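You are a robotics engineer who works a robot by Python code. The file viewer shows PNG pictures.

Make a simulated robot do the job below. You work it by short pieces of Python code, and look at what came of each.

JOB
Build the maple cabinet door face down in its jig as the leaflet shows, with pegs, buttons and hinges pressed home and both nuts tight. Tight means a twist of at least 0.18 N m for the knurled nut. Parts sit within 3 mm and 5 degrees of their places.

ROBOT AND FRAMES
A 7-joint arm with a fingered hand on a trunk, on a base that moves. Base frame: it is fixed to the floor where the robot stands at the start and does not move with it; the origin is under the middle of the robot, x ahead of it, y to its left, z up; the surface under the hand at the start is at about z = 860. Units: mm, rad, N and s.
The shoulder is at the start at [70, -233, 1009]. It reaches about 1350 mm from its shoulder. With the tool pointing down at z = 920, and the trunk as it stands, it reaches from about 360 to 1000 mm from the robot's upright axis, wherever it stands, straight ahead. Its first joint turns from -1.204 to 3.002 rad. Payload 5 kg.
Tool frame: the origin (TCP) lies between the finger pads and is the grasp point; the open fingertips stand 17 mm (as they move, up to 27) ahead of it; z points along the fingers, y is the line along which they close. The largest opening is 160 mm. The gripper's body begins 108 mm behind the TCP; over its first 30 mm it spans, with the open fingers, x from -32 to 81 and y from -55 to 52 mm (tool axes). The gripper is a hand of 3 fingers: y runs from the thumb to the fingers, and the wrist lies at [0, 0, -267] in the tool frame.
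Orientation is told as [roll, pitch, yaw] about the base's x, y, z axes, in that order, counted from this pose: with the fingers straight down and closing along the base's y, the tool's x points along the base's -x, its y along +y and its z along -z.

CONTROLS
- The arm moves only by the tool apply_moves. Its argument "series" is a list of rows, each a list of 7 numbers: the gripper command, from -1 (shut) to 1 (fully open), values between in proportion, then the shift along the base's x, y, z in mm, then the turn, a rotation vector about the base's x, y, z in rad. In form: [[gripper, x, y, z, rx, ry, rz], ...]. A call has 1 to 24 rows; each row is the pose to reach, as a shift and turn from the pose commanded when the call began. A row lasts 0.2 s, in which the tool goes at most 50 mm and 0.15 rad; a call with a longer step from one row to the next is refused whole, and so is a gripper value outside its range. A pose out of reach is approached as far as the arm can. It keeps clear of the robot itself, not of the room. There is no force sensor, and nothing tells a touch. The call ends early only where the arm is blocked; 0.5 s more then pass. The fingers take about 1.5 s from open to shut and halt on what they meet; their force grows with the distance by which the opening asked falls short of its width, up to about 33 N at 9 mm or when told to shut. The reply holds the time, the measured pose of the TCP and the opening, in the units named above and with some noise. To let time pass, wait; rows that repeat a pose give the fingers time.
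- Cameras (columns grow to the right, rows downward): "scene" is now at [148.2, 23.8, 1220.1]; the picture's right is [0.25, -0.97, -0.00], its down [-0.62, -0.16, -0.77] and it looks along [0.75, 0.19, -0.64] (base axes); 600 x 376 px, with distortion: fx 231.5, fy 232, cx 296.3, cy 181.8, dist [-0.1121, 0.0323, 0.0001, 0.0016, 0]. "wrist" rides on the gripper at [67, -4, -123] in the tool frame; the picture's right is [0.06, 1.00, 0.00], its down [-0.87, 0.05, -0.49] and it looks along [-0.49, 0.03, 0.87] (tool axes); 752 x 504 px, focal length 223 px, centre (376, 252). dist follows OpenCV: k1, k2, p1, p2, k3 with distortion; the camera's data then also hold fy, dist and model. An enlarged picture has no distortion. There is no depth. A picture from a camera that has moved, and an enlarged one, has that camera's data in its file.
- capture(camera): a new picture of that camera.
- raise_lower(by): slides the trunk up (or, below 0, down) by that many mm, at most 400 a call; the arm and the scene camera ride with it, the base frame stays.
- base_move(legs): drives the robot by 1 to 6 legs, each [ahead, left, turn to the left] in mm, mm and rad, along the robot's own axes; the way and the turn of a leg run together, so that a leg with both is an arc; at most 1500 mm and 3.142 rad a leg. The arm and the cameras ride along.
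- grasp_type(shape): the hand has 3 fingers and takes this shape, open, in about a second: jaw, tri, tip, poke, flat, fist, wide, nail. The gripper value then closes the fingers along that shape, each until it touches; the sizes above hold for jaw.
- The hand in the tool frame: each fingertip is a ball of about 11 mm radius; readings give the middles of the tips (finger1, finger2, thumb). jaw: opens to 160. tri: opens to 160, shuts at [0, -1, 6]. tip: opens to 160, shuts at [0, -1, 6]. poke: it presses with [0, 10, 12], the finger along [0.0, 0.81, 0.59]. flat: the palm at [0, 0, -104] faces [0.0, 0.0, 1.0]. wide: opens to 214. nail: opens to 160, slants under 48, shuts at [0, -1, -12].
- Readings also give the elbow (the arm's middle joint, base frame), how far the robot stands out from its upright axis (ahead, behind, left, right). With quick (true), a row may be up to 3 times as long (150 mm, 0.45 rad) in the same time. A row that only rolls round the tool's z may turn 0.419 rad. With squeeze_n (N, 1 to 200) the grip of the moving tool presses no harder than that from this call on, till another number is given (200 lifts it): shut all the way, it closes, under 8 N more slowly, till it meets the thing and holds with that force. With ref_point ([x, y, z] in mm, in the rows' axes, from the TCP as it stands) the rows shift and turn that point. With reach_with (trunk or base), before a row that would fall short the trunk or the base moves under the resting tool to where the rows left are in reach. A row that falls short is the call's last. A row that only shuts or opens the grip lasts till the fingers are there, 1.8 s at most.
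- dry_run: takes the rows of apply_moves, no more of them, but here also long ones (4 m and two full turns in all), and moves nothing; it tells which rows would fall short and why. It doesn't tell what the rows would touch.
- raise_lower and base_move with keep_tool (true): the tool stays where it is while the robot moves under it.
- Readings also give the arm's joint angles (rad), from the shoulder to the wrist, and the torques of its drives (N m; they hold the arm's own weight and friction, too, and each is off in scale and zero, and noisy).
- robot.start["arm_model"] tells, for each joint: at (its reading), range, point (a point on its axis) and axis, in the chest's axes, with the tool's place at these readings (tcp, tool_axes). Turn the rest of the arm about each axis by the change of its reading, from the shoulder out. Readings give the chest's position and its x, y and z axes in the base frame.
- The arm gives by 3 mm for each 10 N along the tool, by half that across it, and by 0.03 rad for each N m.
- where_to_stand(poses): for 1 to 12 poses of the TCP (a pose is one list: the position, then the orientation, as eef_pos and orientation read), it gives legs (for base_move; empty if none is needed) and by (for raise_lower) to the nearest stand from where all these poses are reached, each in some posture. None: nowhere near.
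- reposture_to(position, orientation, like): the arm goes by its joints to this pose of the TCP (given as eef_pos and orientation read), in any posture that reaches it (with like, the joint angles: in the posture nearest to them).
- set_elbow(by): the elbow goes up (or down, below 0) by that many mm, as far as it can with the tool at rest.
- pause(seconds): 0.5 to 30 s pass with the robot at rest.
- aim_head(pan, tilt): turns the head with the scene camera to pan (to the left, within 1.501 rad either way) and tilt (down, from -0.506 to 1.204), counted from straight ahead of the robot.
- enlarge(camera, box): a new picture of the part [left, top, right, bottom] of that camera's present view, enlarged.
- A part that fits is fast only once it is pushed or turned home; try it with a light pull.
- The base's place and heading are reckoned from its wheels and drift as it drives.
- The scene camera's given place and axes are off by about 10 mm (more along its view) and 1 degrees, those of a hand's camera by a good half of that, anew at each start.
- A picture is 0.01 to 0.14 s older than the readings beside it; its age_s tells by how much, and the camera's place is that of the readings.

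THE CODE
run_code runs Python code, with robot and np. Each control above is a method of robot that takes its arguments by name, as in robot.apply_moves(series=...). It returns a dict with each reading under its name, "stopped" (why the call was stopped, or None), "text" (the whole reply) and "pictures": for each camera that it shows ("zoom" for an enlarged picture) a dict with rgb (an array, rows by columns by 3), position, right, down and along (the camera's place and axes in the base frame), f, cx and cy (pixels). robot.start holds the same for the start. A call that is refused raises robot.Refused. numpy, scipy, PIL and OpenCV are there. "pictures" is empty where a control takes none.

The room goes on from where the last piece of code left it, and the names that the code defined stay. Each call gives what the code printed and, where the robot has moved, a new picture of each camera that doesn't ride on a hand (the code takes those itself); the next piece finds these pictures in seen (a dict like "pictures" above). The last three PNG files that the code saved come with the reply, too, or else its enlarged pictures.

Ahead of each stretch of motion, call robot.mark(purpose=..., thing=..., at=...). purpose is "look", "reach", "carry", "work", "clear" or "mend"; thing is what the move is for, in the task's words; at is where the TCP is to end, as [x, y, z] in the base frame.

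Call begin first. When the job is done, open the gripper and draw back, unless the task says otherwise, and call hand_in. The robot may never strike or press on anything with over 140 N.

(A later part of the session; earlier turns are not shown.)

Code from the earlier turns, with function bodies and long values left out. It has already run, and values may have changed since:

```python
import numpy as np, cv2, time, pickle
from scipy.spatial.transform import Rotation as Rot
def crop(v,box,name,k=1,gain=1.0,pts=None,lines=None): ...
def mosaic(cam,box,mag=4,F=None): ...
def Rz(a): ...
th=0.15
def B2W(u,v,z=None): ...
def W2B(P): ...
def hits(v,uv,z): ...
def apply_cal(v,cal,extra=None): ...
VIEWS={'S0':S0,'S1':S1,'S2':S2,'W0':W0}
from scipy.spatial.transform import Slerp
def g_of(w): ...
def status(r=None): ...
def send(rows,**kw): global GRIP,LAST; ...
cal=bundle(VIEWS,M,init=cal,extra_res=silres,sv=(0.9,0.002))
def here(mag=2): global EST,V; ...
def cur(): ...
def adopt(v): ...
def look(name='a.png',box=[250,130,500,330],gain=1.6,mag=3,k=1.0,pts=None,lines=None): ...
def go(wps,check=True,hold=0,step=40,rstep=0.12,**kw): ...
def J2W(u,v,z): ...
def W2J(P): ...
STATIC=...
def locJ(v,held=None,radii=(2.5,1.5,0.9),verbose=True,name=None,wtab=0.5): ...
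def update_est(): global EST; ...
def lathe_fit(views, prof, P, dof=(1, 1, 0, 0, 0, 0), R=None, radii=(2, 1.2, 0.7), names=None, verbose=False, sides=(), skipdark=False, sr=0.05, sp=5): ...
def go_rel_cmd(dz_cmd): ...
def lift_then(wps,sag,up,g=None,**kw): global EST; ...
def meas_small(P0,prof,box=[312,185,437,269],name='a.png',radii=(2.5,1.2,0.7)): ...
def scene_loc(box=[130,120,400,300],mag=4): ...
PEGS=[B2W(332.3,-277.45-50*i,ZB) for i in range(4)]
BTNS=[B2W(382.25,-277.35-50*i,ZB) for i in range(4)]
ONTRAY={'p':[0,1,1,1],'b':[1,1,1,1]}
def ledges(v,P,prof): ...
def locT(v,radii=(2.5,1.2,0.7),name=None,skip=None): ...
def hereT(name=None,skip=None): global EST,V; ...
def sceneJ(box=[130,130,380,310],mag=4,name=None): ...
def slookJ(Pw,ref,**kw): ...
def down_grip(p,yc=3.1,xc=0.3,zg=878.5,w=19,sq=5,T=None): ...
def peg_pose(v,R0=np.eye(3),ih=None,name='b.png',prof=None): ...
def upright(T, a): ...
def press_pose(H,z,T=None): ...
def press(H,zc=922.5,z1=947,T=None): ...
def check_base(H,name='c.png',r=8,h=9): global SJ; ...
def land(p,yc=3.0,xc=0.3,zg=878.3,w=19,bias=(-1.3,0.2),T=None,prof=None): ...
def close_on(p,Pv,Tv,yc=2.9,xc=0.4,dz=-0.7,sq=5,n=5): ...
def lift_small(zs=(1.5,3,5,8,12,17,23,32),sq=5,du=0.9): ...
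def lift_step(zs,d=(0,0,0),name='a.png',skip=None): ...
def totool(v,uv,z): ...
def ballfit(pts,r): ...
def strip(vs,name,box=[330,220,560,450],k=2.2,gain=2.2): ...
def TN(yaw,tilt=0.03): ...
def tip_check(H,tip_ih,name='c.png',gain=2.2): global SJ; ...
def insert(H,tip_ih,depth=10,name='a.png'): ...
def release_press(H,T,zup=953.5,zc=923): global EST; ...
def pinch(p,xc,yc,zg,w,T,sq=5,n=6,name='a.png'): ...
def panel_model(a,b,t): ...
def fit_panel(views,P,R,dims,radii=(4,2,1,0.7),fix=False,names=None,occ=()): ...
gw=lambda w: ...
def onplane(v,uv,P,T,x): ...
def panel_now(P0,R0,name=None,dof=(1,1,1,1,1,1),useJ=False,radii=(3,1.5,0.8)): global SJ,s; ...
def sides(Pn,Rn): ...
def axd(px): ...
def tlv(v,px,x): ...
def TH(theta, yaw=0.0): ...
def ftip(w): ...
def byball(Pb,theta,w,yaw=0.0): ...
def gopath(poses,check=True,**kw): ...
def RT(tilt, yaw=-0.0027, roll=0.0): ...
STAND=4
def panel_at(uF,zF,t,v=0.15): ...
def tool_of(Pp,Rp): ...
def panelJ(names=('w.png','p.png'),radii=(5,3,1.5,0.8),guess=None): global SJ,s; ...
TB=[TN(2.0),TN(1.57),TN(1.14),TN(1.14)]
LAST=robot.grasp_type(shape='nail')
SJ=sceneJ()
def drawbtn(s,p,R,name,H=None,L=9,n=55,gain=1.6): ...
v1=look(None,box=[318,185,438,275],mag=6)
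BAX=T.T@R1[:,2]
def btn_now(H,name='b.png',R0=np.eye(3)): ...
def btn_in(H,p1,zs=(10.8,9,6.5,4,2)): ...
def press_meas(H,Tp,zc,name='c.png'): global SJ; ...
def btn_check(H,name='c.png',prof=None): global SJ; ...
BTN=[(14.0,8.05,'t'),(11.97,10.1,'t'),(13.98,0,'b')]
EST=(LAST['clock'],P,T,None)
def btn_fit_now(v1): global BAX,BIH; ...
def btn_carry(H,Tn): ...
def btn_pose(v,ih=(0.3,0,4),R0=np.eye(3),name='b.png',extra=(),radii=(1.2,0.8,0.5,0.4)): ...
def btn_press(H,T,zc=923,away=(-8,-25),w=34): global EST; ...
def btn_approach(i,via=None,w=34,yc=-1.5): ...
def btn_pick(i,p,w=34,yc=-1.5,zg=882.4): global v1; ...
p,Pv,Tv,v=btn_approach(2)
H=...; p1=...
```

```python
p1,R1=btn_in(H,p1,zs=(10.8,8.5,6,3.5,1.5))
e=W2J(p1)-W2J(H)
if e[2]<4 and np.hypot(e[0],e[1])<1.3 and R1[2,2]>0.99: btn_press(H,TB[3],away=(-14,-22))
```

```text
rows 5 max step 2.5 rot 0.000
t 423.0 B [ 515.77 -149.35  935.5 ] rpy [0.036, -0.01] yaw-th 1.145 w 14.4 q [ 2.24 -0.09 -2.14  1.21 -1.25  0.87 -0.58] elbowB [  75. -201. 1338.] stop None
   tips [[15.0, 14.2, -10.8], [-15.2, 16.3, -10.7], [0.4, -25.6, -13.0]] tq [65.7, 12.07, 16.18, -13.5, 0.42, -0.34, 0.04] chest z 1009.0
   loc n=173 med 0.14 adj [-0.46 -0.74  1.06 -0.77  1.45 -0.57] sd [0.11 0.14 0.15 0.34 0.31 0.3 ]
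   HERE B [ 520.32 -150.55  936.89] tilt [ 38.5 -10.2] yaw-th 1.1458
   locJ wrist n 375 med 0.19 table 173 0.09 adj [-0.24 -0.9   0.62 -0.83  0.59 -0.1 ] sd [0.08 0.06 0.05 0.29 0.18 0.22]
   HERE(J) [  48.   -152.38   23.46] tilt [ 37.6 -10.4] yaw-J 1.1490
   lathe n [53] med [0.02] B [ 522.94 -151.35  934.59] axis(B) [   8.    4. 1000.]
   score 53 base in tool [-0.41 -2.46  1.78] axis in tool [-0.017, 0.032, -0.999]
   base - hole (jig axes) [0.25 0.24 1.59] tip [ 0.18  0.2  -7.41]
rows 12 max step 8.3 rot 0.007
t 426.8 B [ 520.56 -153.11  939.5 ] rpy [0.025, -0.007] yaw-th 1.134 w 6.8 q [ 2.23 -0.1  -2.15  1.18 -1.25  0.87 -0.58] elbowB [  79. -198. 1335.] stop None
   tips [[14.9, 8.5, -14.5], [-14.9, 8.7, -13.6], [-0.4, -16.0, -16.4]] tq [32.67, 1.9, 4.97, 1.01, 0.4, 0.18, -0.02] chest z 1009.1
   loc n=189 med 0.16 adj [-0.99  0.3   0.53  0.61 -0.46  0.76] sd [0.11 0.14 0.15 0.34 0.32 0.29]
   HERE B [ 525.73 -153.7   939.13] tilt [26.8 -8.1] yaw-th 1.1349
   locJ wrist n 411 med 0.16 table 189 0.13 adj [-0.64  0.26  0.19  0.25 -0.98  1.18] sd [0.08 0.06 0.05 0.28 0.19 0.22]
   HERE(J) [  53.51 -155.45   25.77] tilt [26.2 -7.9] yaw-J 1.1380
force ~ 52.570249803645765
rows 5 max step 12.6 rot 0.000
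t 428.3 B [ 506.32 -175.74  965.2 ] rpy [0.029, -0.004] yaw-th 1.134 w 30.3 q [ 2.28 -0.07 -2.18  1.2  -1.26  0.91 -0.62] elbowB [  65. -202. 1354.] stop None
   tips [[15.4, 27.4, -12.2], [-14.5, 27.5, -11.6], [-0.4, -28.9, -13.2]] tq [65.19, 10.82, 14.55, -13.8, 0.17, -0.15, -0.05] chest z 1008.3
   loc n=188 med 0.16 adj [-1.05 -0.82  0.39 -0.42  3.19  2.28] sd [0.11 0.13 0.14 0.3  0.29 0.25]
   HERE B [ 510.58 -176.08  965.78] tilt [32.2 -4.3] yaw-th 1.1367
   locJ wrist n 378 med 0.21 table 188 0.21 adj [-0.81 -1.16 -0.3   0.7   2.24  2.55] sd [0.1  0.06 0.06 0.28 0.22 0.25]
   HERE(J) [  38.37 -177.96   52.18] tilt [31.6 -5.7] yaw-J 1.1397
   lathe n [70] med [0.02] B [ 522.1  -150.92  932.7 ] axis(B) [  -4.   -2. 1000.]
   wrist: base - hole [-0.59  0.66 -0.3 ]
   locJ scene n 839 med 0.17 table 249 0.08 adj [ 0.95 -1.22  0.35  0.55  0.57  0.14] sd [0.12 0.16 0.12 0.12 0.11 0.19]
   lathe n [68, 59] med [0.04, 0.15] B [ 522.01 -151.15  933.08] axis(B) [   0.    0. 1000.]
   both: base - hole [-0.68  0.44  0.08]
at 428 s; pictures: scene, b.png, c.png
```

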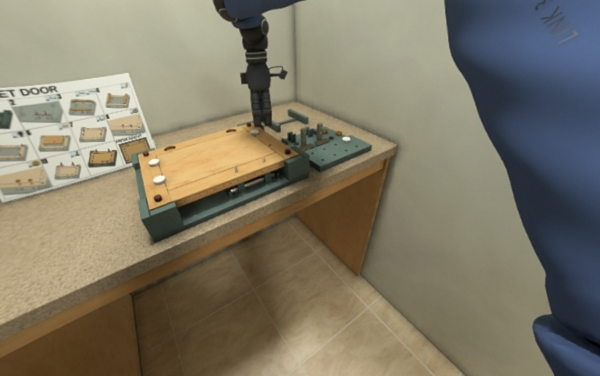

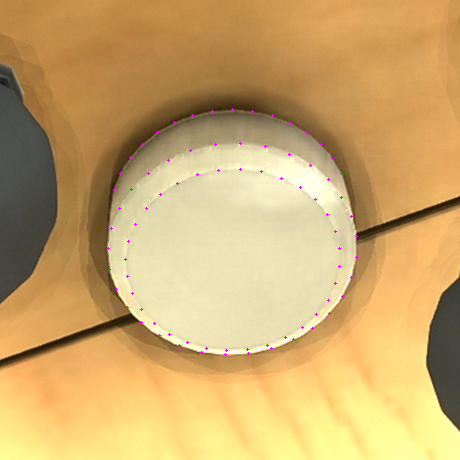

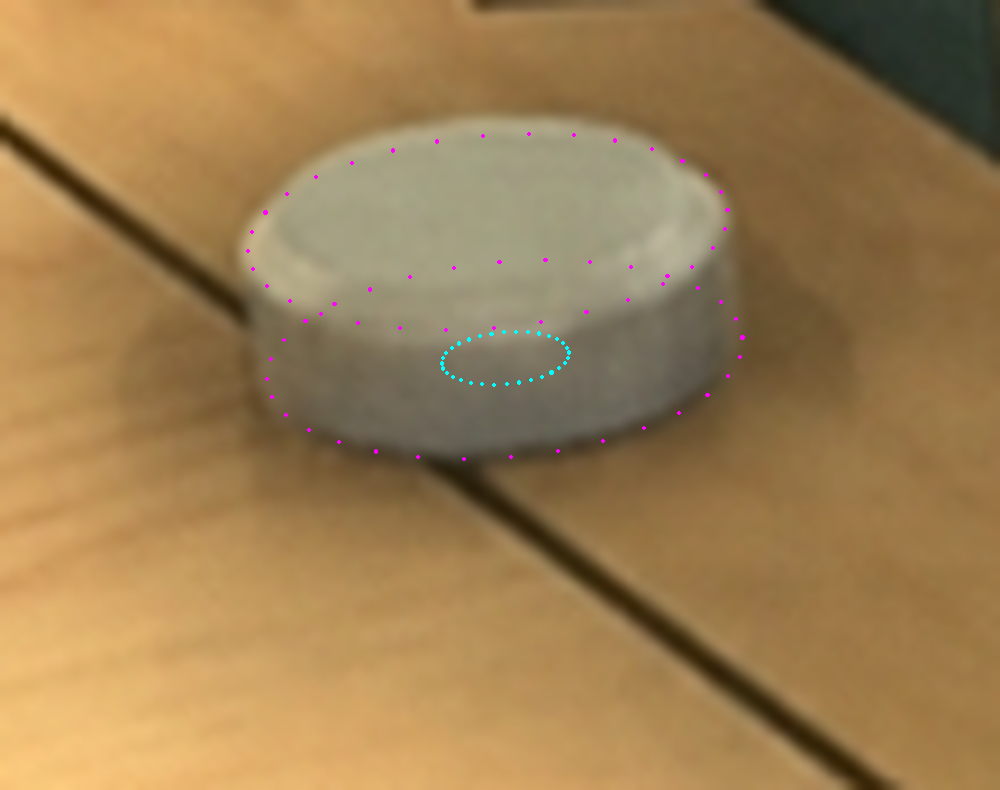

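```python
p,Pv,Tv,v=btn_approach(3)
VT=mosaic('wrist',[0,0,752,440],3); VT.stand=STAND; apply_cal(VT,cal); adopt(VT)
crop(VT,[0,0,1400,VT.img.shape[0]],'t.png',1,1.3)
w3=VIEWS['W3']
for n,px,z in [('stop a',(857,258),888),('stop b',(988,280),888),('f1 near a',(849,393),897),('f1 near b',(870,487),897),('f1 far',(960,402),897),('f2 near',(843,708),897),('f2 near b',(860,765),897),('f1 foot',(887,381),867),('stop foot',(857,301),867),('stop foot b',(985,306),867)]:
    print(n,W2B(hits(w3,np.array([px],float),z)[0]))
```

```text
t 430.8 B [ 376.81 -424.38  903.1 ] rpy [0.029, 0.006] yaw-th 1.134 w 33.3 q [ 2.27  0.25 -2.35  1.36 -1.19  0.78 -0.82] elbowB [ -51. -351. 1340.] stop None
   tips [[14.5, 28.0, -12.2], [-15.5, 28.0, -12.5], [-0.4, -28.9, -13.2]] tq [67.87, -1.15, 17.31, -13.3, 0.23, -0.26, 0.1] chest z 1008.2
   locT n 129 med 0.07 adj [-0.18 -1.49  0.74  0.13  0.17  2.95] sd [0.26 0.16 0.28 1.31 1.61 0.75]
   HERE(T) B [ 382.17 -425.02  904.15] tilt [30.6  4. ] yaw-th 1.1404
   lathe n [64] med [0.03] B [ 382.17 -427.25  881.3 ] axis(B) [   0.    0. 1000.]
   in tool [ 1.94 -1.63 22.82] TCP(B) [ 382.17 -425.02  904.15]
stop a [ 503.88 -255.7   888.  ]
stop b [ 530.98 -258.19  888.  ]
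f1 near a [ 503.28 -280.34  897.  ]
f1 near b [ 508.32 -299.19  897.  ]
f1 far [ 526.55 -280.86  897.  ]
f2 near [ 503.5  -352.85  897.  ]
f2 near b [ 508.18 -368.75  897.  ]
f1 foot [ 510.85 -280.54  867.  ]
stop foot [ 503.24 -264.01  867.  ]
stop foot b [ 532.65 -263.47  867.  ]
at 431 s; pictures: scene, a.png, t.png
```

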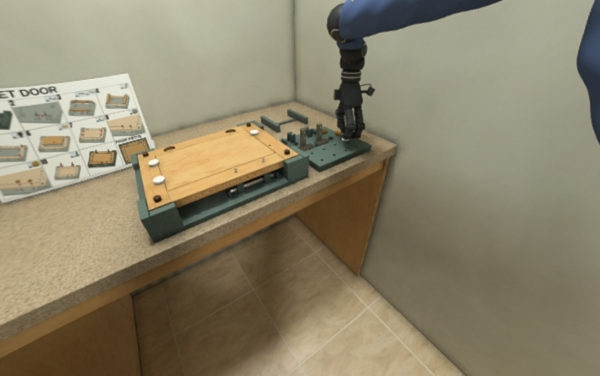

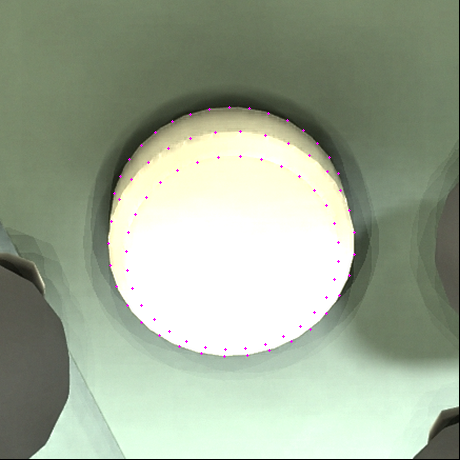

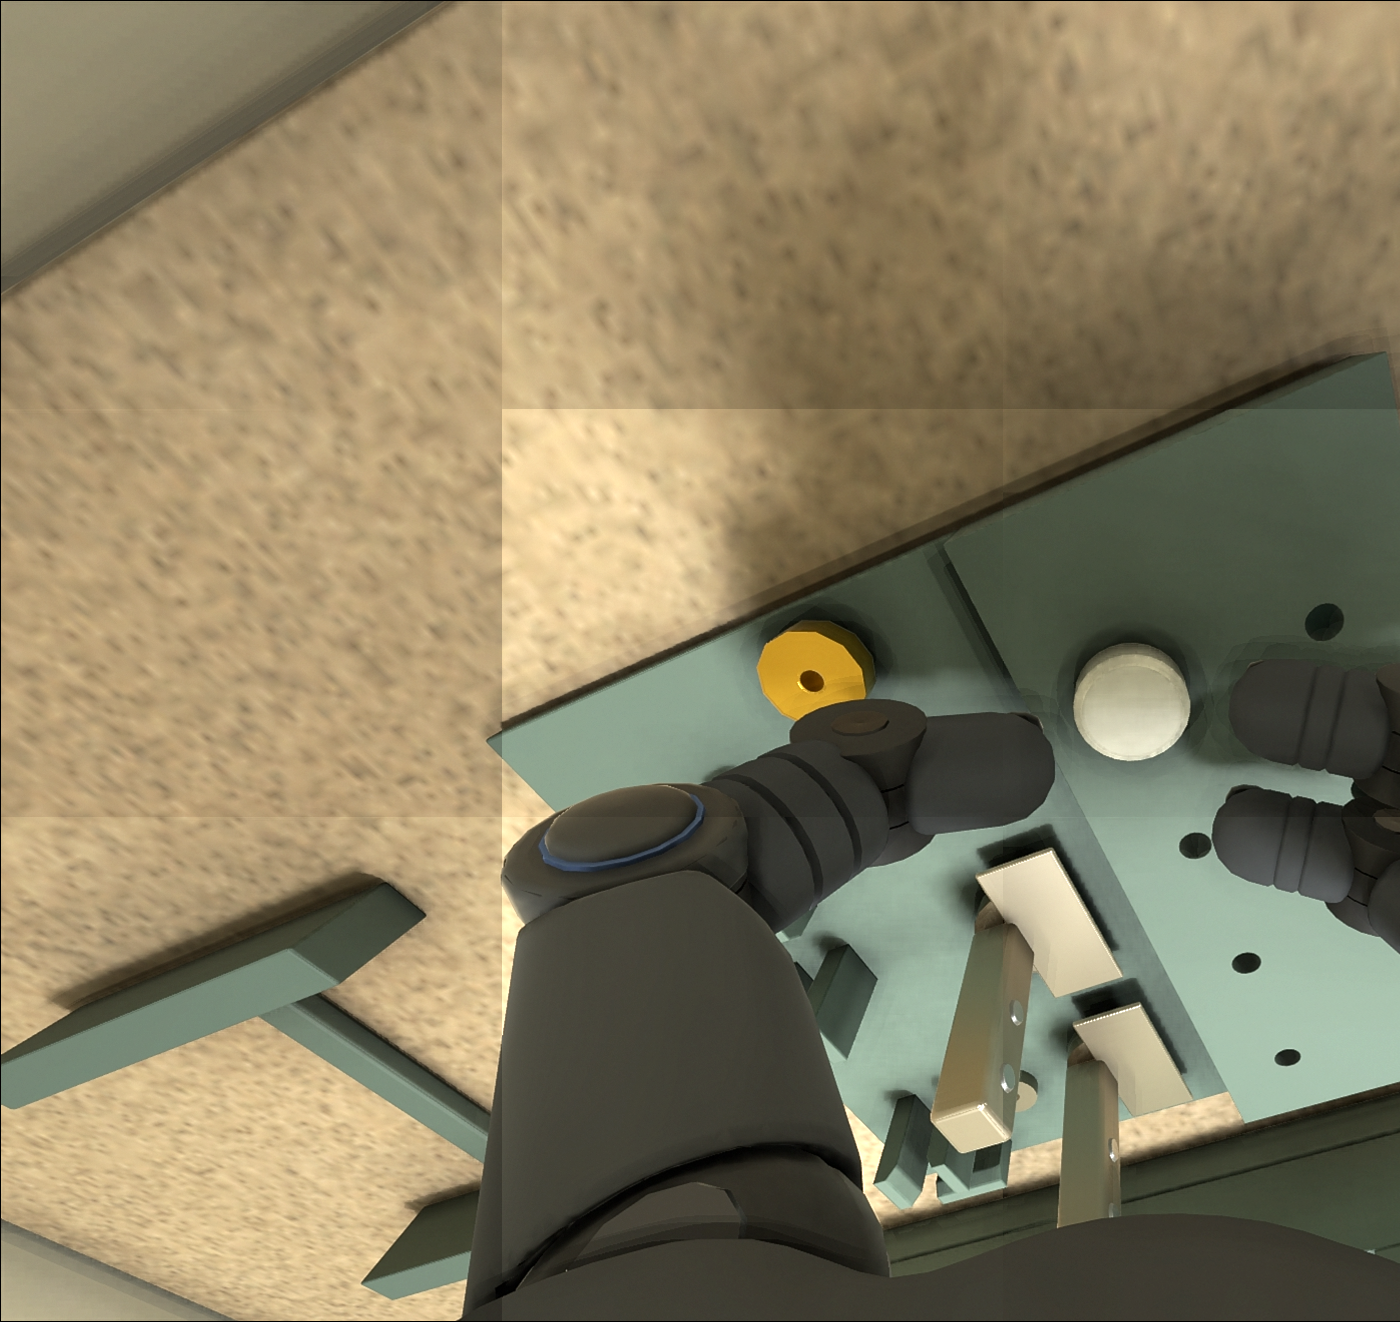

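```python
def hand_pts(w):
    # spheres (x,y,z,r) of the nail-shaped hand at opening w
    S=[]
    def link(a,b,r0,r1,n=6):
        for f in np.linspace(0,1,n): S.append([*(np.array(a)*(1-f)+np.array(b)*f),r0*(1-f)+r1*f])
    for x in (15,-15):
        tip=(x,w/2+10.5,-12.5); dj=(x,w/2+35.5,-21); mj=(x,66+0.15*(w-18),-57); bs=(x,35,-104)
        link(tip,dj,10.5,11); link(dj,mj,11.5,12.5); link(mj,bs,13,13)
        for j,r in ((dj,12.5),(mj,14)):
            for dx in (-4,4): S.append([j[0]+dx,j[1],j[2],r])
    tip=(0,-w/2-12,-13.5); dj=(0,-w/2-36,-22); mj=(0,-66-0.15*(w-18),-57); bs=(0,-30,-104)
    link(tip,dj,11.5,12); link(dj,mj,12.5,14); link(mj,bs,15,15)
    for j,r in ((dj,13.5),(mj,16)):
        for dx in (-5,5): S.append([j[0]+dx,j[1],j[2],r])
    return np.array(S)
OBS={'post1':((442.5,-301.2,870),(458.5,-285.2,937.6)),'post2':((442.5,-372,870),(458.5,-356,937.6)),'plate1':((421.8,-321.2,867),(445.3,-265.2,878)),'plate2':((421.8,-392,867),(445.3,-336,878)),
 'cup1':((430,-306,867),(458.5,-280,877)),'cup2':((430,-377,867),(458.5,-351,877)),'fork1':((503,-299.2,867),(532,-280.3,897)),'fork2':((503,-369,867),(532,-350,897)),'stop1':((503,-264,867),(532.6,-256,888)),'stop2':((503,-393,867),(532.6,-385,888)),
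 'block':((305,-480,860),(405.5,-251,881.3)),'nut1':((486,-445,867),(510,-420,878.5)),'nut2':((440,-474,867),(465,-449,878.5)),'wash2':((438,-428,867),(455,-410,871.5)),
 'jigside':((310,-212,860),(640,-150,913)),'rail':((328,-189,860),(618,-150,933)),'cornerN':((306,-212,860),(392,-150,940)),'cornerF':((555,-212,860),(640,-150,940))}
def clearance(pB,yaw,w,xc,yc,z,skip=()):
    T=Rz(-th)@TN(yaw); P=np.array(pB,float)-T@[xc,yc,0]; P[2]=z; S=hand_pts(w); X=P+S[:,:3]@T.T; out=[]
    for n,(lo,hi) in OBS.items():
        if n in skip: continue
        dd=np.min([np.linalg.norm(np.maximum(np.maximum(np.array(lo)-(X+[0,0,dz]),X+[0,0,dz]-np.array(hi)),0),axis=1)-S[:,3] for dz in (0,8,16,30,50)]); out.append((round(dd,1),n))
    return sorted(out)[:2]
for nm,pB,w,xc,skip in [('washer1',(486.2,-288.3,867),26,7.3,()),('washer2',(446.5,-419,867),26,7.3,('wash2',)),('nut1',(498,-432.4,867),35,0.3,('nut1','wash2')),('nut2',(452.5,-461.6,867),35,0.3,('nut2','wash2'))]:
    res=[(yaw,clearance(pB,yaw,w,xc,0,867,skip)) for yaw in np.arange(-3.2,3.2,0.1)]
    print(nm,[(round(y,1),c[0]) for y,c in res if c[0][0]>0.5] or sorted([(c[0],round(y,1)) for y,c in res])[-6:])
```

```text
washer1 [((np.float64(-5.2), 'stop1'), np.float64(0.4)), ((np.float64(-3.8), 'fork1'), np.float64(-2.7)), ((np.float64(-3.7), 'jigside'), np.float64(-3.0)), ((np.float64(-3.6), 'fork1'), np.float64(0.5)), ((np.float64(-2.6), 'jigside'), np.float64(-2.9)), ((np.float64(-2.0), 'fork1'), np.float64(-2.8))]
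washer2 [((np.float64(-6.4), 'block'), np.float64(2.5)), ((np.float64(-6.3), 'block'), np.float64(-0.9)), ((np.float64(-6.3), 'block'), np.float64(1.7)), ((np.float64(-5.7), 'block'), np.float64(1.6)), ((np.float64(-4.1), 'block'), np.float64(-0.8)), ((np.float64(-4.1), 'nut2'), np.float64(-0.7))]
nut1 [(np.float64(-2.9), (np.float64(1.3), 'stop2')), (np.float64(-2.1), (np.float64(2.0), 'plate2')), (np.float64(-2.0), (np.float64(3.9), 'plate2')), (np.float64(-1.9), (np.float64(7.4), 'plate2')), (np.float64(-1.8), (np.float64(11.8), 'nut2')), (np.float64(-1.7), (np.float64(6.9), 'nut2')), (np.float64(-1.6), (np.float64(2.1), 'nut2')), (np.float64(1.2), (np.float64(2.7), 'nut2'))]
nut2 [(np.float64(-3.2), (np.float64(3.2), 'post2')), (np.float64(-3.1), (np.float64(3.2), 'post2')), (np.float64(-3.0), (np.float64(3.4), 'post2')), (np.float64(-2.9), (np.float64(4.4), 'post2')), (np.float64(-2.8), (np.float64(5.9), 'plate2')), (np.float64(-2.7), (np.float64(6.5), 'block')), (np.float64(-2.6), (np.float64(2.3), 'block')), (np.float64(-0.2), (np.float64(0.7), 'nut1')), (np.float64(-0.1), (np.float64(4.2), 'nut1')), (np.float64(0.0), (np.float64(7.8), 'nut1')), (np.float64(0.1), (np.float64(8.0), 'post2')), (np.float64(0.2), (np.float64(6.3), 'post2')), (np.float64(0.3), (np.float64(3.5), 'block')), (np.float64(2.8), (np.float64(2.6), 'nut1')), (np.float64(2.9), (np.float64(4.9), 'post2')), (np.float64(3.0), (np.float64(3.3), 'post2')), (np.float64(3.1), (np.float64(3.2), 'post2'))]
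at 431 s; pictures: none, as the robot has not moved
```

```python
w3=VIEWS['W3']
for n,px,x in [('f1 dj L',(1186,655),26.5),('f1 dj R',(1347,682),26.5),('f1 mj L',(1472,780),27.5),('f1 mj R',(1748,838),27.5),('th dj L',(503,745),13),('th dj R',(680,722),13),('th mj L',(122,900),15),('th mj R',(430,860),15)]:
    print(n,tlv(w3,np.array(px),x))
k=1.0
for n,px,x in [('th dj cap',(858,722),14),('th mj cap',(622,830),17),('th dj L',(790,738),13),('th dj R',(926,722),13)]: print(n,tlv(VT,np.array(px),x))
jm,jp,jr=STATIC['jig']
for lo,hi in jm[1]: print(W2B(jp+jr@np.array(lo)).round(0),W2B(jp+jr@np.array(hi)).round(0))
for n,px,z in [('block corner',(945,545),881.3),('block edge',(1243,1121),881.3),('block c2',(1386,353),881.3),('tray far corner',(487,740),867),('plate2 a',(976,877),877),('plate2 b',(1054,848),877),('plate2 c',(1124,978),877),('plate2 d',(1057,996),877),('nut2',(811,680),878.5)]:
    print(n,W2B(hits(VT,np.array([px],float),z)[0]))
s=slookJ(B2W(470,-380,875),SJ,size=(60,38)); crop(s,[0,0,s.img.shape[1],s.img.shape[0]],'s.png',2.2,1.4)
```

```text
f1 dj L [ 26.5  34.9 -18.2]
f1 dj R [ 26.5  53.9 -25.2]
f1 mj L [ 27.5  54.5 -52.5]
f1 mj R [ 27.5  75.6 -61.6]
th dj L [ 13.  -55.3 -27.4]
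th dj R [ 13.  -34.2 -18.3]
th mj L [ 15.  -75.7 -64.5]
th mj R [ 15.  -51.2 -56.3]
th dj cap [ 14.  -51.9 -22. ]
th mj cap [ 17.  -67.5 -61.2]
th dj L [ 13.  -61.9 -27.4]
th dj R [ 13.  -40.6 -18.8]
[309. 142. 859.] [638. 211. 913.]
[621. 141. 913.] [638. 211. 932.]
[619. 141. 913.] [638. 211. 927.]
[569. 194. 913.] [638. 211. 932.]
[569. 192. 913.] [638. 211. 927.]
[545. 107. 877.] [560. 131. 921.]
[309. 142. 913.] [326. 212. 932.]
[309. 142. 913.] [328. 212. 927.]
[309. 195. 913.] [379. 212. 932.]
[309. 193. 913.] [379. 212. 927.]
[386. 107. 877.] [401. 131. 921.]
[ 308. -207.  859.] [ 637. -139.  913.]
[ 620. -208.  913.] [ 637. -139.  932.]
[ 618. -208.  913.] [ 637. -139.  927.]
[ 567. -208.  913.] [ 637. -191.  932.]
[ 567. -208.  913.] [ 637. -189.  927.]
[ 545. -127.  877.] [ 560. -104.  921.]
[ 308. -207.  913.] [ 325. -138.  932.]
[ 308. -207.  913.] [ 327. -138.  927.]
[ 308. -207.  913.] [ 377. -190.  932.]
[ 308. -207.  913.] [ 377. -189.  927.]
[ 386. -127.  877.] [ 401. -104.  921.]
block corner [ 406.77 -476.97  881.3 ]
block edge [ 407.32 -248.75  881.3 ]
block c2 [ 307.5  -476.86  881.3 ]
tray far corner [ 551.56 -476.78  867.  ]
plate2 a [ 446.66 -388.87  877.  ]
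plate2 b [ 420.99 -389.43  877.  ]
plate2 c [ 422.01 -332.41  877.  ]
plate2 d [ 445.67 -333.67  877.  ]
nut2 [ 454.06 -460.51  878.5 ]
at 431 s; pictures: s.png
```

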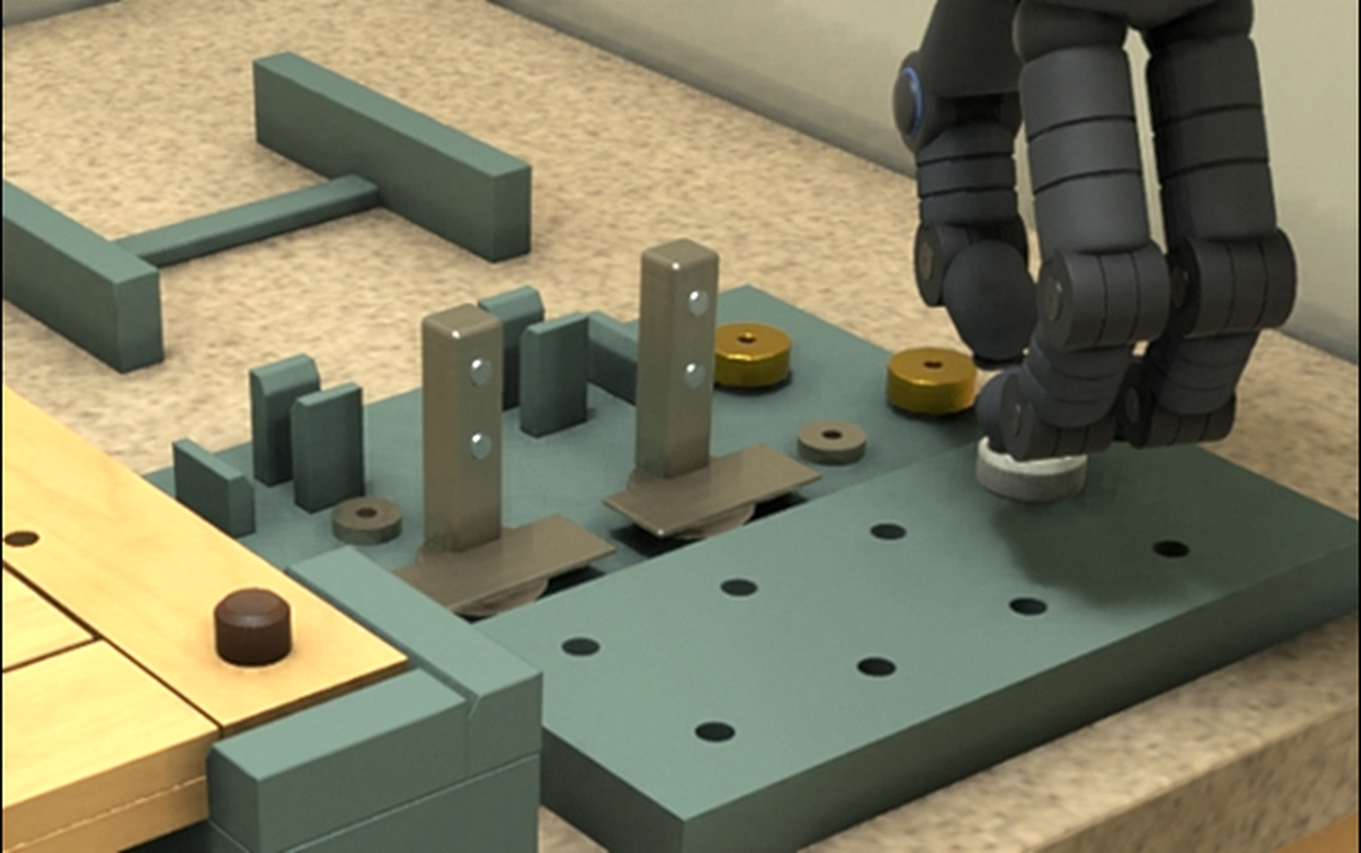

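```python
def hand_pts(w):
    S=[]
    def link(a,b,r0,r1,n=7):
        for f in np.linspace(0,1,n): S.append([*(np.array(a)*(1-f)+np.array(b)*f),r0*(1-f)+r1*f])
    for x in (15,-15):
        tip=(x,w/2+10.5,-12.5); dj=(x,44.4+0.42*(w-18),-21.7); mj=(x,65+0.2*(w-18),-57); bs=(x,35,-104)
        link(tip,dj,10.5,10.2); link(dj,mj,10.5,11); link(mj,bs,12,12)
        for j,r in ((dj,10),(mj,11.5)):
            for dx in (-3,3): S.append([j[0]+dx,j[1],j[2],r])
    tip=(0,-w/2-12,-13.5); dj=(0,-44.8-0.42*(w-18),-22.8); mj=(0,-64-0.25*(w-18),-60); bs=(0,-30,-104)
    link(tip,dj,11.3,11.3); link(dj,mj,11.5,12); link(mj,bs,14,14)
    for j,r in ((dj,11.3),(mj,13)):
        for dx in (-3.5,3.5): S.append([j[0]+dx,j[1],j[2],r])
    return np.array(S)
OBS.update({'block':((305,-477,860),(407,-249,881.3)),'jigside':((308,-207,860),(637,-150,913)),'cornerN':((308,-207,860),(377,-150,932)),'cornerF':((567,-208,860),(637,-150,932)),'plate2':((421.5,-390,867),(446,-333,878))})
CYL={'nut1':((498,-432.4),13.7,878.5),'nut2':((453,-461),13.7,878.5),'wash2':((446.5,-419),9.5,871.5),'cup1':((441,-293),17.5,877),'cup2':((441,-363),17.5,877)}
for n in CYL: OBS.pop(n,None)
def clearance(pB,yaw,w,xc,yc,z,skip=()):
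    T=Rz(-th)@TN(yaw); P=np.array(pB,float)-T@[xc,yc,0]; P[2]=z; S=hand_pts(w); X=P+S[:,:3]@T.T; out=[]
    X=np.vstack([X+[0,0,dz] for dz in (0,8,16,30,50)]); r=np.tile(S[:,3],5)
    for n,(lo,hi) in OBS.items():
        if n not in skip: out.append((round(float((np.linalg.norm(np.maximum(np.maximum(np.array(lo)-X,X-np.array(hi)),0),axis=1)-r).min()),1),n))
    for n,(c,rr,zt) in CYL.items():
        if n not in skip: out.append((round(float((np.hypot(np.maximum(np.linalg.norm(X[:,:2]-c,axis=1)-rr,0),np.maximum(X[:,2]-zt,0))-r).min()),1),n))
    return sorted(out)[:2]
for nm,pB,w,xc,skip in [('washer1',(486.2,-288.3,867),26,7.3,()),('washer2',(446.5,-419,867),26,7.3,('wash2',)),('nut1',(498,-432.4,867),34,0.3,('nut1','wash2')),('nut2',(453,-461,867),34,0.3,('nut2','wash2'))]:
    res=[(round(float(yaw),2),yc,clearance(pB,yaw,w,xc,yc,867,skip)) for yaw in np.arange(-3.15,3.15,0.05) for yc in (-1.5,0,1.5)]
    res.sort(key=lambda a:-a[2][0][0]); print(nm); seen_=[]
    for a in res:
        if all(abs(a[0]-b)>0.3 for b in seen_): seen_.append(a[0]); print('   ',a)
        if len(seen_)>3: break
```

```text
washer1
    (-2.9, -1.5, [(1.1, 'fork2'), (1.2, 'fork1')])
    (0.5, 1.5, [(-2.9, 'stop1'), (-2.1, 'fork1')])
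    (3.0, 1.5, [(-4.6, 'post1'), (-3.9, 'post2')])
    (-2.55, -1.5, [(-5.3, 'fork1'), (-2.5, 'fork2')])
washer2
    (-0.75, 0, [(0.1, 'block'), (0.2, 'stop2')])
    (1.55, 1.5, [(-4.5, 'block'), (-3.9, 'plate2')])
    (-1.05, 0, [(-4.7, 'nut1'), (-4.4, 'block')])
    (2.55, 1.5, [(-5.9, 'block'), (-4.2, 'post2')])
nut1
    (-1.85, -1.5, [(14.9, 'nut2'), (16.4, 'plate2')])
    (1.15, 1.5, [(5.7, 'post2'), (5.9, 'nut2')])
    (-2.2, -1.5, [(4.6, 'post2'), (8.0, 'plate2')])
    (-1.55, 1.5, [(3.6, 'nut2'), (13.6, 'stop2')])
nut2
    (-2.75, -1.5, [(12.9, 'block'), (13.8, 'plate2')])
    (2.85, 0, [(10.7, 'nut1'), (10.7, 'post2')])
    (0.2, 1.5, [(10.2, 'post2'), (10.9, 'block')])
    (-3.1, -1.5, [(6.8, 'post2'), (11.7, 'plate2')])
at 431 s; pictures: none, as the robot has not moved
```

```python
p1,R1=btn_pick(3,p)
if p1 is not None and abs(BAX[0])<0.15 and abs(BAX[1])<0.15 and abs(LAST['width']-15)<3.5:
    H=J2W(-49.9,-153.2,20); p1,R1=btn_carry(H,TN(0.3))
```

```text
t 434.8 B [ 375.1  -425.03  883.3 ] rpy [0.031, 0.003] yaw-th 1.137 w 14.0 q [ 2.24  0.27 -2.34  1.39 -1.17  0.75 -0.8 ] elbowB [ -50. -360. 1330.] stop None
   tips [[15.0, 14.9, -12.2], [-15.1, 15.3, -11.3], [-0.1, -24.2, -13.8]] tq [65.91, -1.88, 16.88, -11.97, 0.25, -0.12, 0.01] chest z 1008.2
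t 436.3 B [ 375.47 -424.58  910.1 ] rpy [0.029, 0.003] yaw-th 1.137 w 14.0 q [ 2.27  0.25 -2.35  1.36 -1.2   0.78 -0.83] elbowB [ -54. -352. 1346.] stop None
   tips [[15.0, 14.9, -12.2], [-15.1, 15.3, -11.3], [-0.1, -24.2, -13.8]] tq [67.02, -1.62, 16.48, -13.04, 0.06, -0.08, -0.05] chest z 1008.2
   locT n 55 med 0.05 adj [-0.56 -0.05  0.75  0.16 -0.9   1.94] sd [0.34 0.2  0.35 1.59 1.87 0.87]
   HERE(T) B [ 380.42 -424.51  910.38] tilt [30.   2.1] yaw-th 1.1401
   lathe n [61] med [0.02] B [ 382.73 -425.69  908.21] axis(B) [   7.    5. 1000.]
   score 55 base in tool [ 0.11 -2.66  2.09] axis in tool [-0.006, 0.025, -1.0]
t 439.4 B [ 414.68 -149.04  946.7 ] rpy [0.027, -0.001] yaw-th 0.293 w 14.0 q [ 2.29  0.12 -2.02  1.55 -1.23  0.74  0.44] elbowB [  -6. -282. 1368.] stop None
   tips [[15.0, 14.9, -12.2], [-14.6, 15.1, -12.2], [-0.1, -24.2, -13.8]] tq [60.05, 7.53, 19.88, -12.14, 0.28, -0.17, -0.01] chest z 1008.7
   loc n=33 med 0.14 adj [-0.37 -0.98  0.6   0.07  1.2   2.18] sd [0.18 0.36 0.22 0.61 0.62 0.51]
   HERE B [ 420.11 -150.58  947.06] tilt [29.5 -1.4] yaw-th 0.2961
   locJ wrist n 494 med 0.16 table 33 0.19 adj [ 0.21 -1.07  0.19  0.19  1.07  1.03] sd [0.07 0.06 0.08 0.24 0.25 0.23]
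   HERE(J) [ -51.86 -152.7    33.67] tilt [29.5 -1.6] yaw-J 0.2976
   lathe n [59] med [0.03] B [ 421.52 -153.43  944.64] axis(B) [-12. -33. 999.]
   score 51 base in tool [ 0.01 -2.8   1.95] axis in tool [0.02, 0.001, -1.0]
   base - hole (jig axes) [-1.17 -2.11 11.64] tip [-1.06 -1.81  2.64]
at 439 s; pictures: scene, b.png
```

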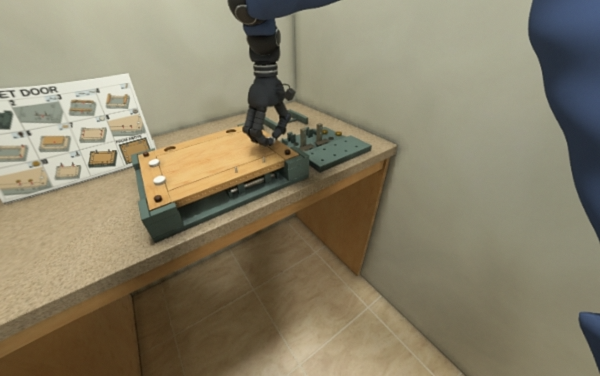

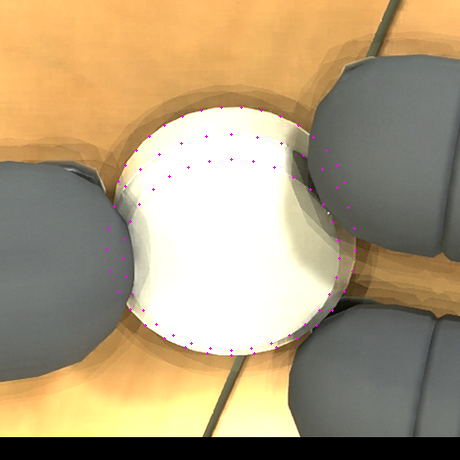

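```python
p1,R1=btn_in(H,p1-9*R1[:,2]+[0,0,9],zs=(11.2,10,8,5.5,3.5,1.5))
e=W2J(p1)-W2J(H)
if e[2]<4 and np.hypot(e[0],e[1])<1.3 and R1[2,2]>0.99: btn_press(H,TN(0.3),away=(4,-25),w=30)
```

```text
rows 6 max step 2.5 rot 0.000
t 440.9 B [ 417.95 -146.81  936.4 ] rpy [0.027, -0.003] yaw-th 0.293 w 14.1 q [ 2.27  0.12 -2.02  1.55 -1.22  0.72  0.45] elbowB [  -4. -286. 1359.] stop None
   tips [[15.0, 14.9, -12.2], [-14.6, 15.1, -12.2], [-0.1, -24.2, -13.8]] tq [61.03, 7.24, 20.35, -11.73, 0.42, -0.36, 0.11] chest z 1008.7
   loc n=12 med 0.14 adj [-1.7  -0.36  0.18  0.54  0.4  -0.48] sd [0.25 0.45 0.32 0.85 0.87 0.74]
   HERE B [ 422.51 -148.62  936.18] tilt [28.6 -2. ] yaw-th 0.2966
   locJ wrist n 411 med 0.19 table 12 0.24 adj [-1.3  -0.51  0.13  1.26  0.78 -1.68] sd [0.1  0.06 0.11 0.27 0.44 0.26]
   HERE(J) [ -49.71 -150.69   23.14] tilt [29.4 -2. ] yaw-J 0.2981
   lathe n [60] med [0.04] B [ 423.5  -151.43  934.12] axis(B) [  4. -38. 999.]
   score 47 base in tool [ 0.18 -2.74  1.94] axis in tool [0.005, -0.008, -1.0]
   base - hole (jig axes) [ 0.81 -0.11  1.12] tip [ 0.78  0.23 -7.87]
rows 12 max step 8.6 rot 0.003
t 444.9 B [ 419.22 -153.17  936.  ] rpy [0.028, -0.008] yaw-th 0.301 w 0.8 q [ 2.28  0.12 -2.03  1.54 -1.21  0.73  0.43] elbowB [  -1. -284. 1359.] stop None
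   tips [[15.3, 3.2, -17.0], [-14.6, 2.1, -16.5], [0.0, -8.2, -19.1]] tq [36.13, -0.54, 6.37, -1.12, 0.38, -0.36, -0.03] chest z 1009.0
   loc n=16 med 0.18 adj [-1.16 -0.16  1.42 -0.25 -1.61 -1.55] sd [0.26 0.33 0.56 0.7  1.39 0.69]
   HERE B [ 424.32 -154.8   937.61] tilt [28.9 -7.7] yaw-th 0.3040
   locJ wrist n 448 med 0.15 table 16 0.23 adj [-0.92 -0.39  0.94  0.2  -2.38 -2.54] sd [0.11 0.05 0.11 0.26 0.45 0.25]
   HERE(J) [ -47.92 -156.97   24.2 ] tilt [29.  -8.6] yaw-J 0.3057
force ~ 47.33211219778279
rows 5 max step 12.3 rot 0.000
t 446.4 B [ 422.16 -177.88  965.8 ] rpy [0.028, -0.005] yaw-th 0.305 w 24.8 q [ 2.31  0.12 -2.05  1.49 -1.25  0.78  0.35] elbowB [ -12. -281. 1372.] stop None
   tips [[15.3, 25.9, -12.5], [-14.6, 24.8, -12.0], [0.3, -27.4, -12.6]] tq [61.85, 6.48, 19.38, -12.14, 0.24, -0.26, 0.06] chest z 1007.9
   loc n=150 med 0.13 adj [ 0.22  0.21 -0.56  1.56  2.06  1.18] sd [0.11 0.24 0.11 0.27 0.29 0.37]
   HERE B [ 427.01 -178.24  966.89] tilt [32.5 -2.2] yaw-th 0.3044
   locJ wrist n 492 med 0.21 table 150 0.26 adj [ 0.58 -0.64 -1.36  2.59  1.07  2.  ] sd [0.08 0.07 0.09 0.23 0.21 0.22]
   HERE(J) [ -45.14 -180.84   53.19] tilt [33.  -3.6] yaw-J 0.3080
   lathe n [38] med [0.04] B [ 423.42 -150.73  932.18] axis(B) [  -2.  -26. 1000.]
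   wrist: base - hole [ 0.73  0.59 -0.82]
   locJ scene n 820 med 0.20 table 226 0.07 adj [ 1.11 -1.03  0.33  0.44  0.63  0.03] sd [0.12 0.18 0.13 0.13 0.12 0.2 ]
   lathe n [36, 55] med [0.06, 0.17] B [ 423.1  -151.09  932.96] axis(B) [   0.    0. 1000.]
   both: base - hole [ 0.41  0.23 -0.04]
at 446 s; pictures: scene, b.png, c.png
```

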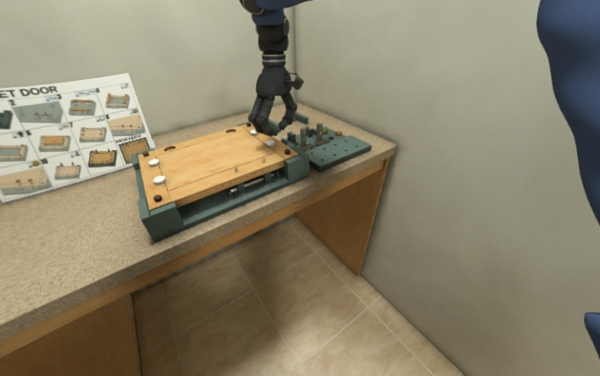

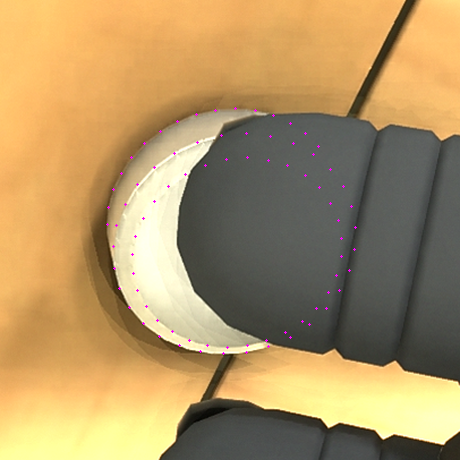

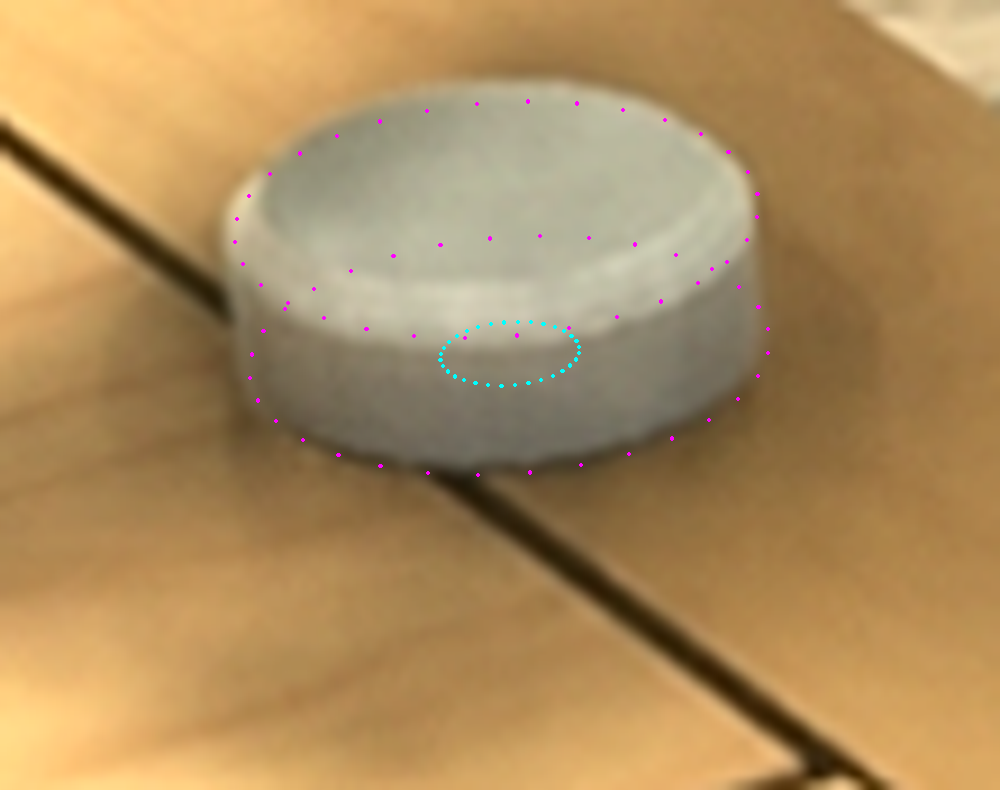

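```python
def search(pB,w,xcs,ycs,yaws,skip):
    res=[(round(float(yaw),2),xc,yc,clearance(pB,yaw,w,xc,yc,867,skip)) for yaw in yaws for yc in ycs for xc in xcs]
    res.sort(key=lambda a:-a[3][0][0]); 
    for a in res[:5]: print('   ',a)
search((446.5,-419,867),22,(7.3,),(-1.5,0,1.5),np.arange(-1.1,-0.4,0.025),('wash2',))
search((486.2,-288.3,867),22,(7.3,),(-1.5,0,1.5),np.arange(3.1,3.7,0.025),())
s=slookJ(B2W(470,-380,875),SJ,size=(60,38))
WSH=[(9.5,4.5,'t'),(9.5,0,'b')]
for pB in [(446.5,-419,867),(486.2,-288.3,867)]:
    lathe_fit([s],WSH,B2W(*pB),verbose=True)
print(PEGS[0],W2B(PEGS[0]))
```

```text
(-0.75, 7.3, 0, [(0.8, 'nut1'), (1.1, 'block')])
    (-0.73, 7.3, 0, [(0.7, 'nut2'), (1.2, 'nut1')])
    (-0.73, 7.3, 1.5, [(0.6, 'nut2'), (1.0, 'block')])
    (-0.75, 7.3, -1.5, [(0.4, 'stop2'), (0.6, 'nut1')])
    (-0.78, 7.3, 0, [(0.3, 'block'), (0.3, 'nut1')])
    (3.3, 7.3, -1.5, [(1.0, 'fork2'), (1.2, 'fork1')])
    (3.32, 7.3, -1.5, [(0.7, 'fork1'), (1.3, 'fork2')])
    (3.35, 7.3, -1.5, [(0.2, 'fork1'), (1.7, 'fork2')])
    (3.3, 7.3, 0, [(0.0, 'fork1'), (1.3, 'post2')])
    (3.27, 7.3, -1.5, [(-0.2, 'post2'), (0.8, 'fork2')])
   lathe n [41] med [0.1] B [ 447.34 -418.46  867.  ] axis(B) [   0.    0. 1000.]
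   lathe n [43] med [0.07] B [ 487.14 -288.17  867.  ] axis(B) [   0.    0. 1000.]
[ 370.03 -224.68  881.3 ] [ 332.3  -277.45  881.3 ]
at 446 s; pictures: 2496_zoom.png
```

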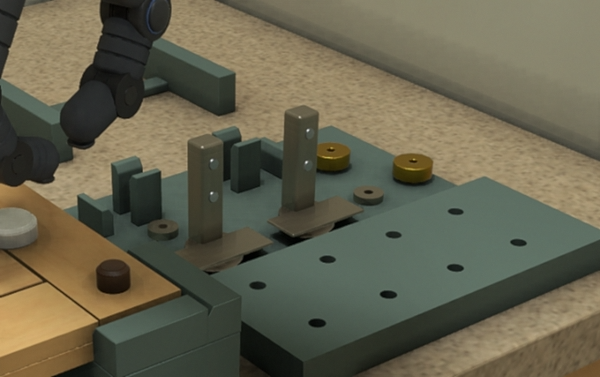

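```python
def clear_all(pB,yaw,w,xc,yc,z,skip=(),dzs=(0,8,16,30,50)):
    T=Rz(-th)@TN(yaw); P=np.array(pB,float)-T@[xc,yc,0]; P[2]=z; S=hand_pts(w); X=P+S[:,:3]@T.T; out=[]
    X=np.vstack([X+[0,0,dz] for dz in dzs]); r=np.tile(S[:,3],len(dzs))
    for n,(lo,hi) in OBS.items():
        if n not in skip: out.append((round(float((np.linalg.norm(np.maximum(np.maximum(np.array(lo)-X,X-np.array(hi)),0),axis=1)-r).min()),1),n))
    for n,(c,rr,zt) in CYL.items():
        if n not in skip: out.append((round(float((np.hypot(np.maximum(np.linalg.norm(X[:,:2]-c,axis=1)-rr,0),np.maximum(X[:,2]-zt,0))-r).min()),1),n))
    return [a for a in sorted(out) if a[0]<15]
print(clear_all((446.9,-418.7,867),-0.75,22,7.3,0,867,('wash2',)))
print(clear_all((486.6,-288.2,867),3.31,22,7.3,-1.5,867))
print(clear_all((486.6,-288.2,867),3.36,22,7.3,-1.5,867))
```

```text
[(0.6, 'nut1'), (1.2, 'stop2'), (1.3, 'nut2'), (1.4, 'block'), (2.2, 'plate2'), (3.1, 'post2'), (8.6, 'cup2')]
[(0.7, 'fork1'), (1.2, 'fork2'), (2.6, 'post2'), (5.9, 'post1'), (7.0, 'cup1'), (7.7, 'jigside'), (12.7, 'plate1'), (13.9, 'cup2')]
[(-0.3, 'fork1'), (2.0, 'fork2'), (6.1, 'post2'), (7.4, 'post1'), (8.5, 'cup1'), (8.5, 'jigside'), (14.0, 'plate1')]
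at 446 s; pictures: none, as the robot has not moved
```

```python
WB=[B2W(486.6,-288.2,867),B2W(446.9,-418.7,867)]; TW=[TN(3.34),TN(-0.75)]
T=TW[1]; B=WB[1]-T@np.array([7.3,0,0]); B[2]=867
robot.mark(purpose='reach',thing='washer',at=list(map(float,B)))
go([(B+B2W(0,40,102),TN(-0.68),g_of(22),42),(B+B2W(3,-2,80),T,g_of(22),28),(B+B2W(2,-1.5,36),T,g_of(22),18)],rstep=0.14)
here(); hereT('t.png'); p,Pv,Tv,v=meas_small(WB[1],WSH,box=[300,160,450,260]); look('b.png',box=[200,110,560,340],mag=3,gain=1.5)
```

```text
t 449.3 B [ 449.41 -423.82  900.9 ] rpy [0.022, 0.005] yaw-th -0.752 w 22.1 q [ 2.16  0.17 -2.27  1.14 -1.27  0.78  0.97] elbowB [   8. -334. 1301.] stop None
   tips [[15.7, 21.1, -12.3], [-14.3, 20.8, -12.5], [-0.4, -23.0, -13.3]] tq [73.18, 1.52, 16.82, -12.58, 0.39, -0.21, 0.04] chest z 1008.3
   loc n=203 med 0.12 adj [-0.68 -1.79  1.01  0.1  -0.11 -0.4 ] sd [0.12 0.11 0.07 0.25 0.36 0.31]
   HERE B [ 454.22 -424.18  902.89] tilt [23.8  5.2] yaw-th -0.7508
   locT n 88 med 0.17 adj [-0.36 -1.59  1.08 -0.32  0.61  0.62] sd [0.29 0.29 0.16 1.72 1.86 0.84]
   HERE(T) B [ 454.5  -424.02  902.93] tilt [23.   5.6] yaw-th -0.7498
   lathe n [43] med [0.07] B [ 447.33 -417.64  867.  ] axis(B) [   0.    0. 1000.]
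   in tool [ 9.39 -1.05 35.96] TCP(B) [ 454.5  -424.02  902.93]
at 449 s; pictures: scene, t.png, a.png, b.png
```

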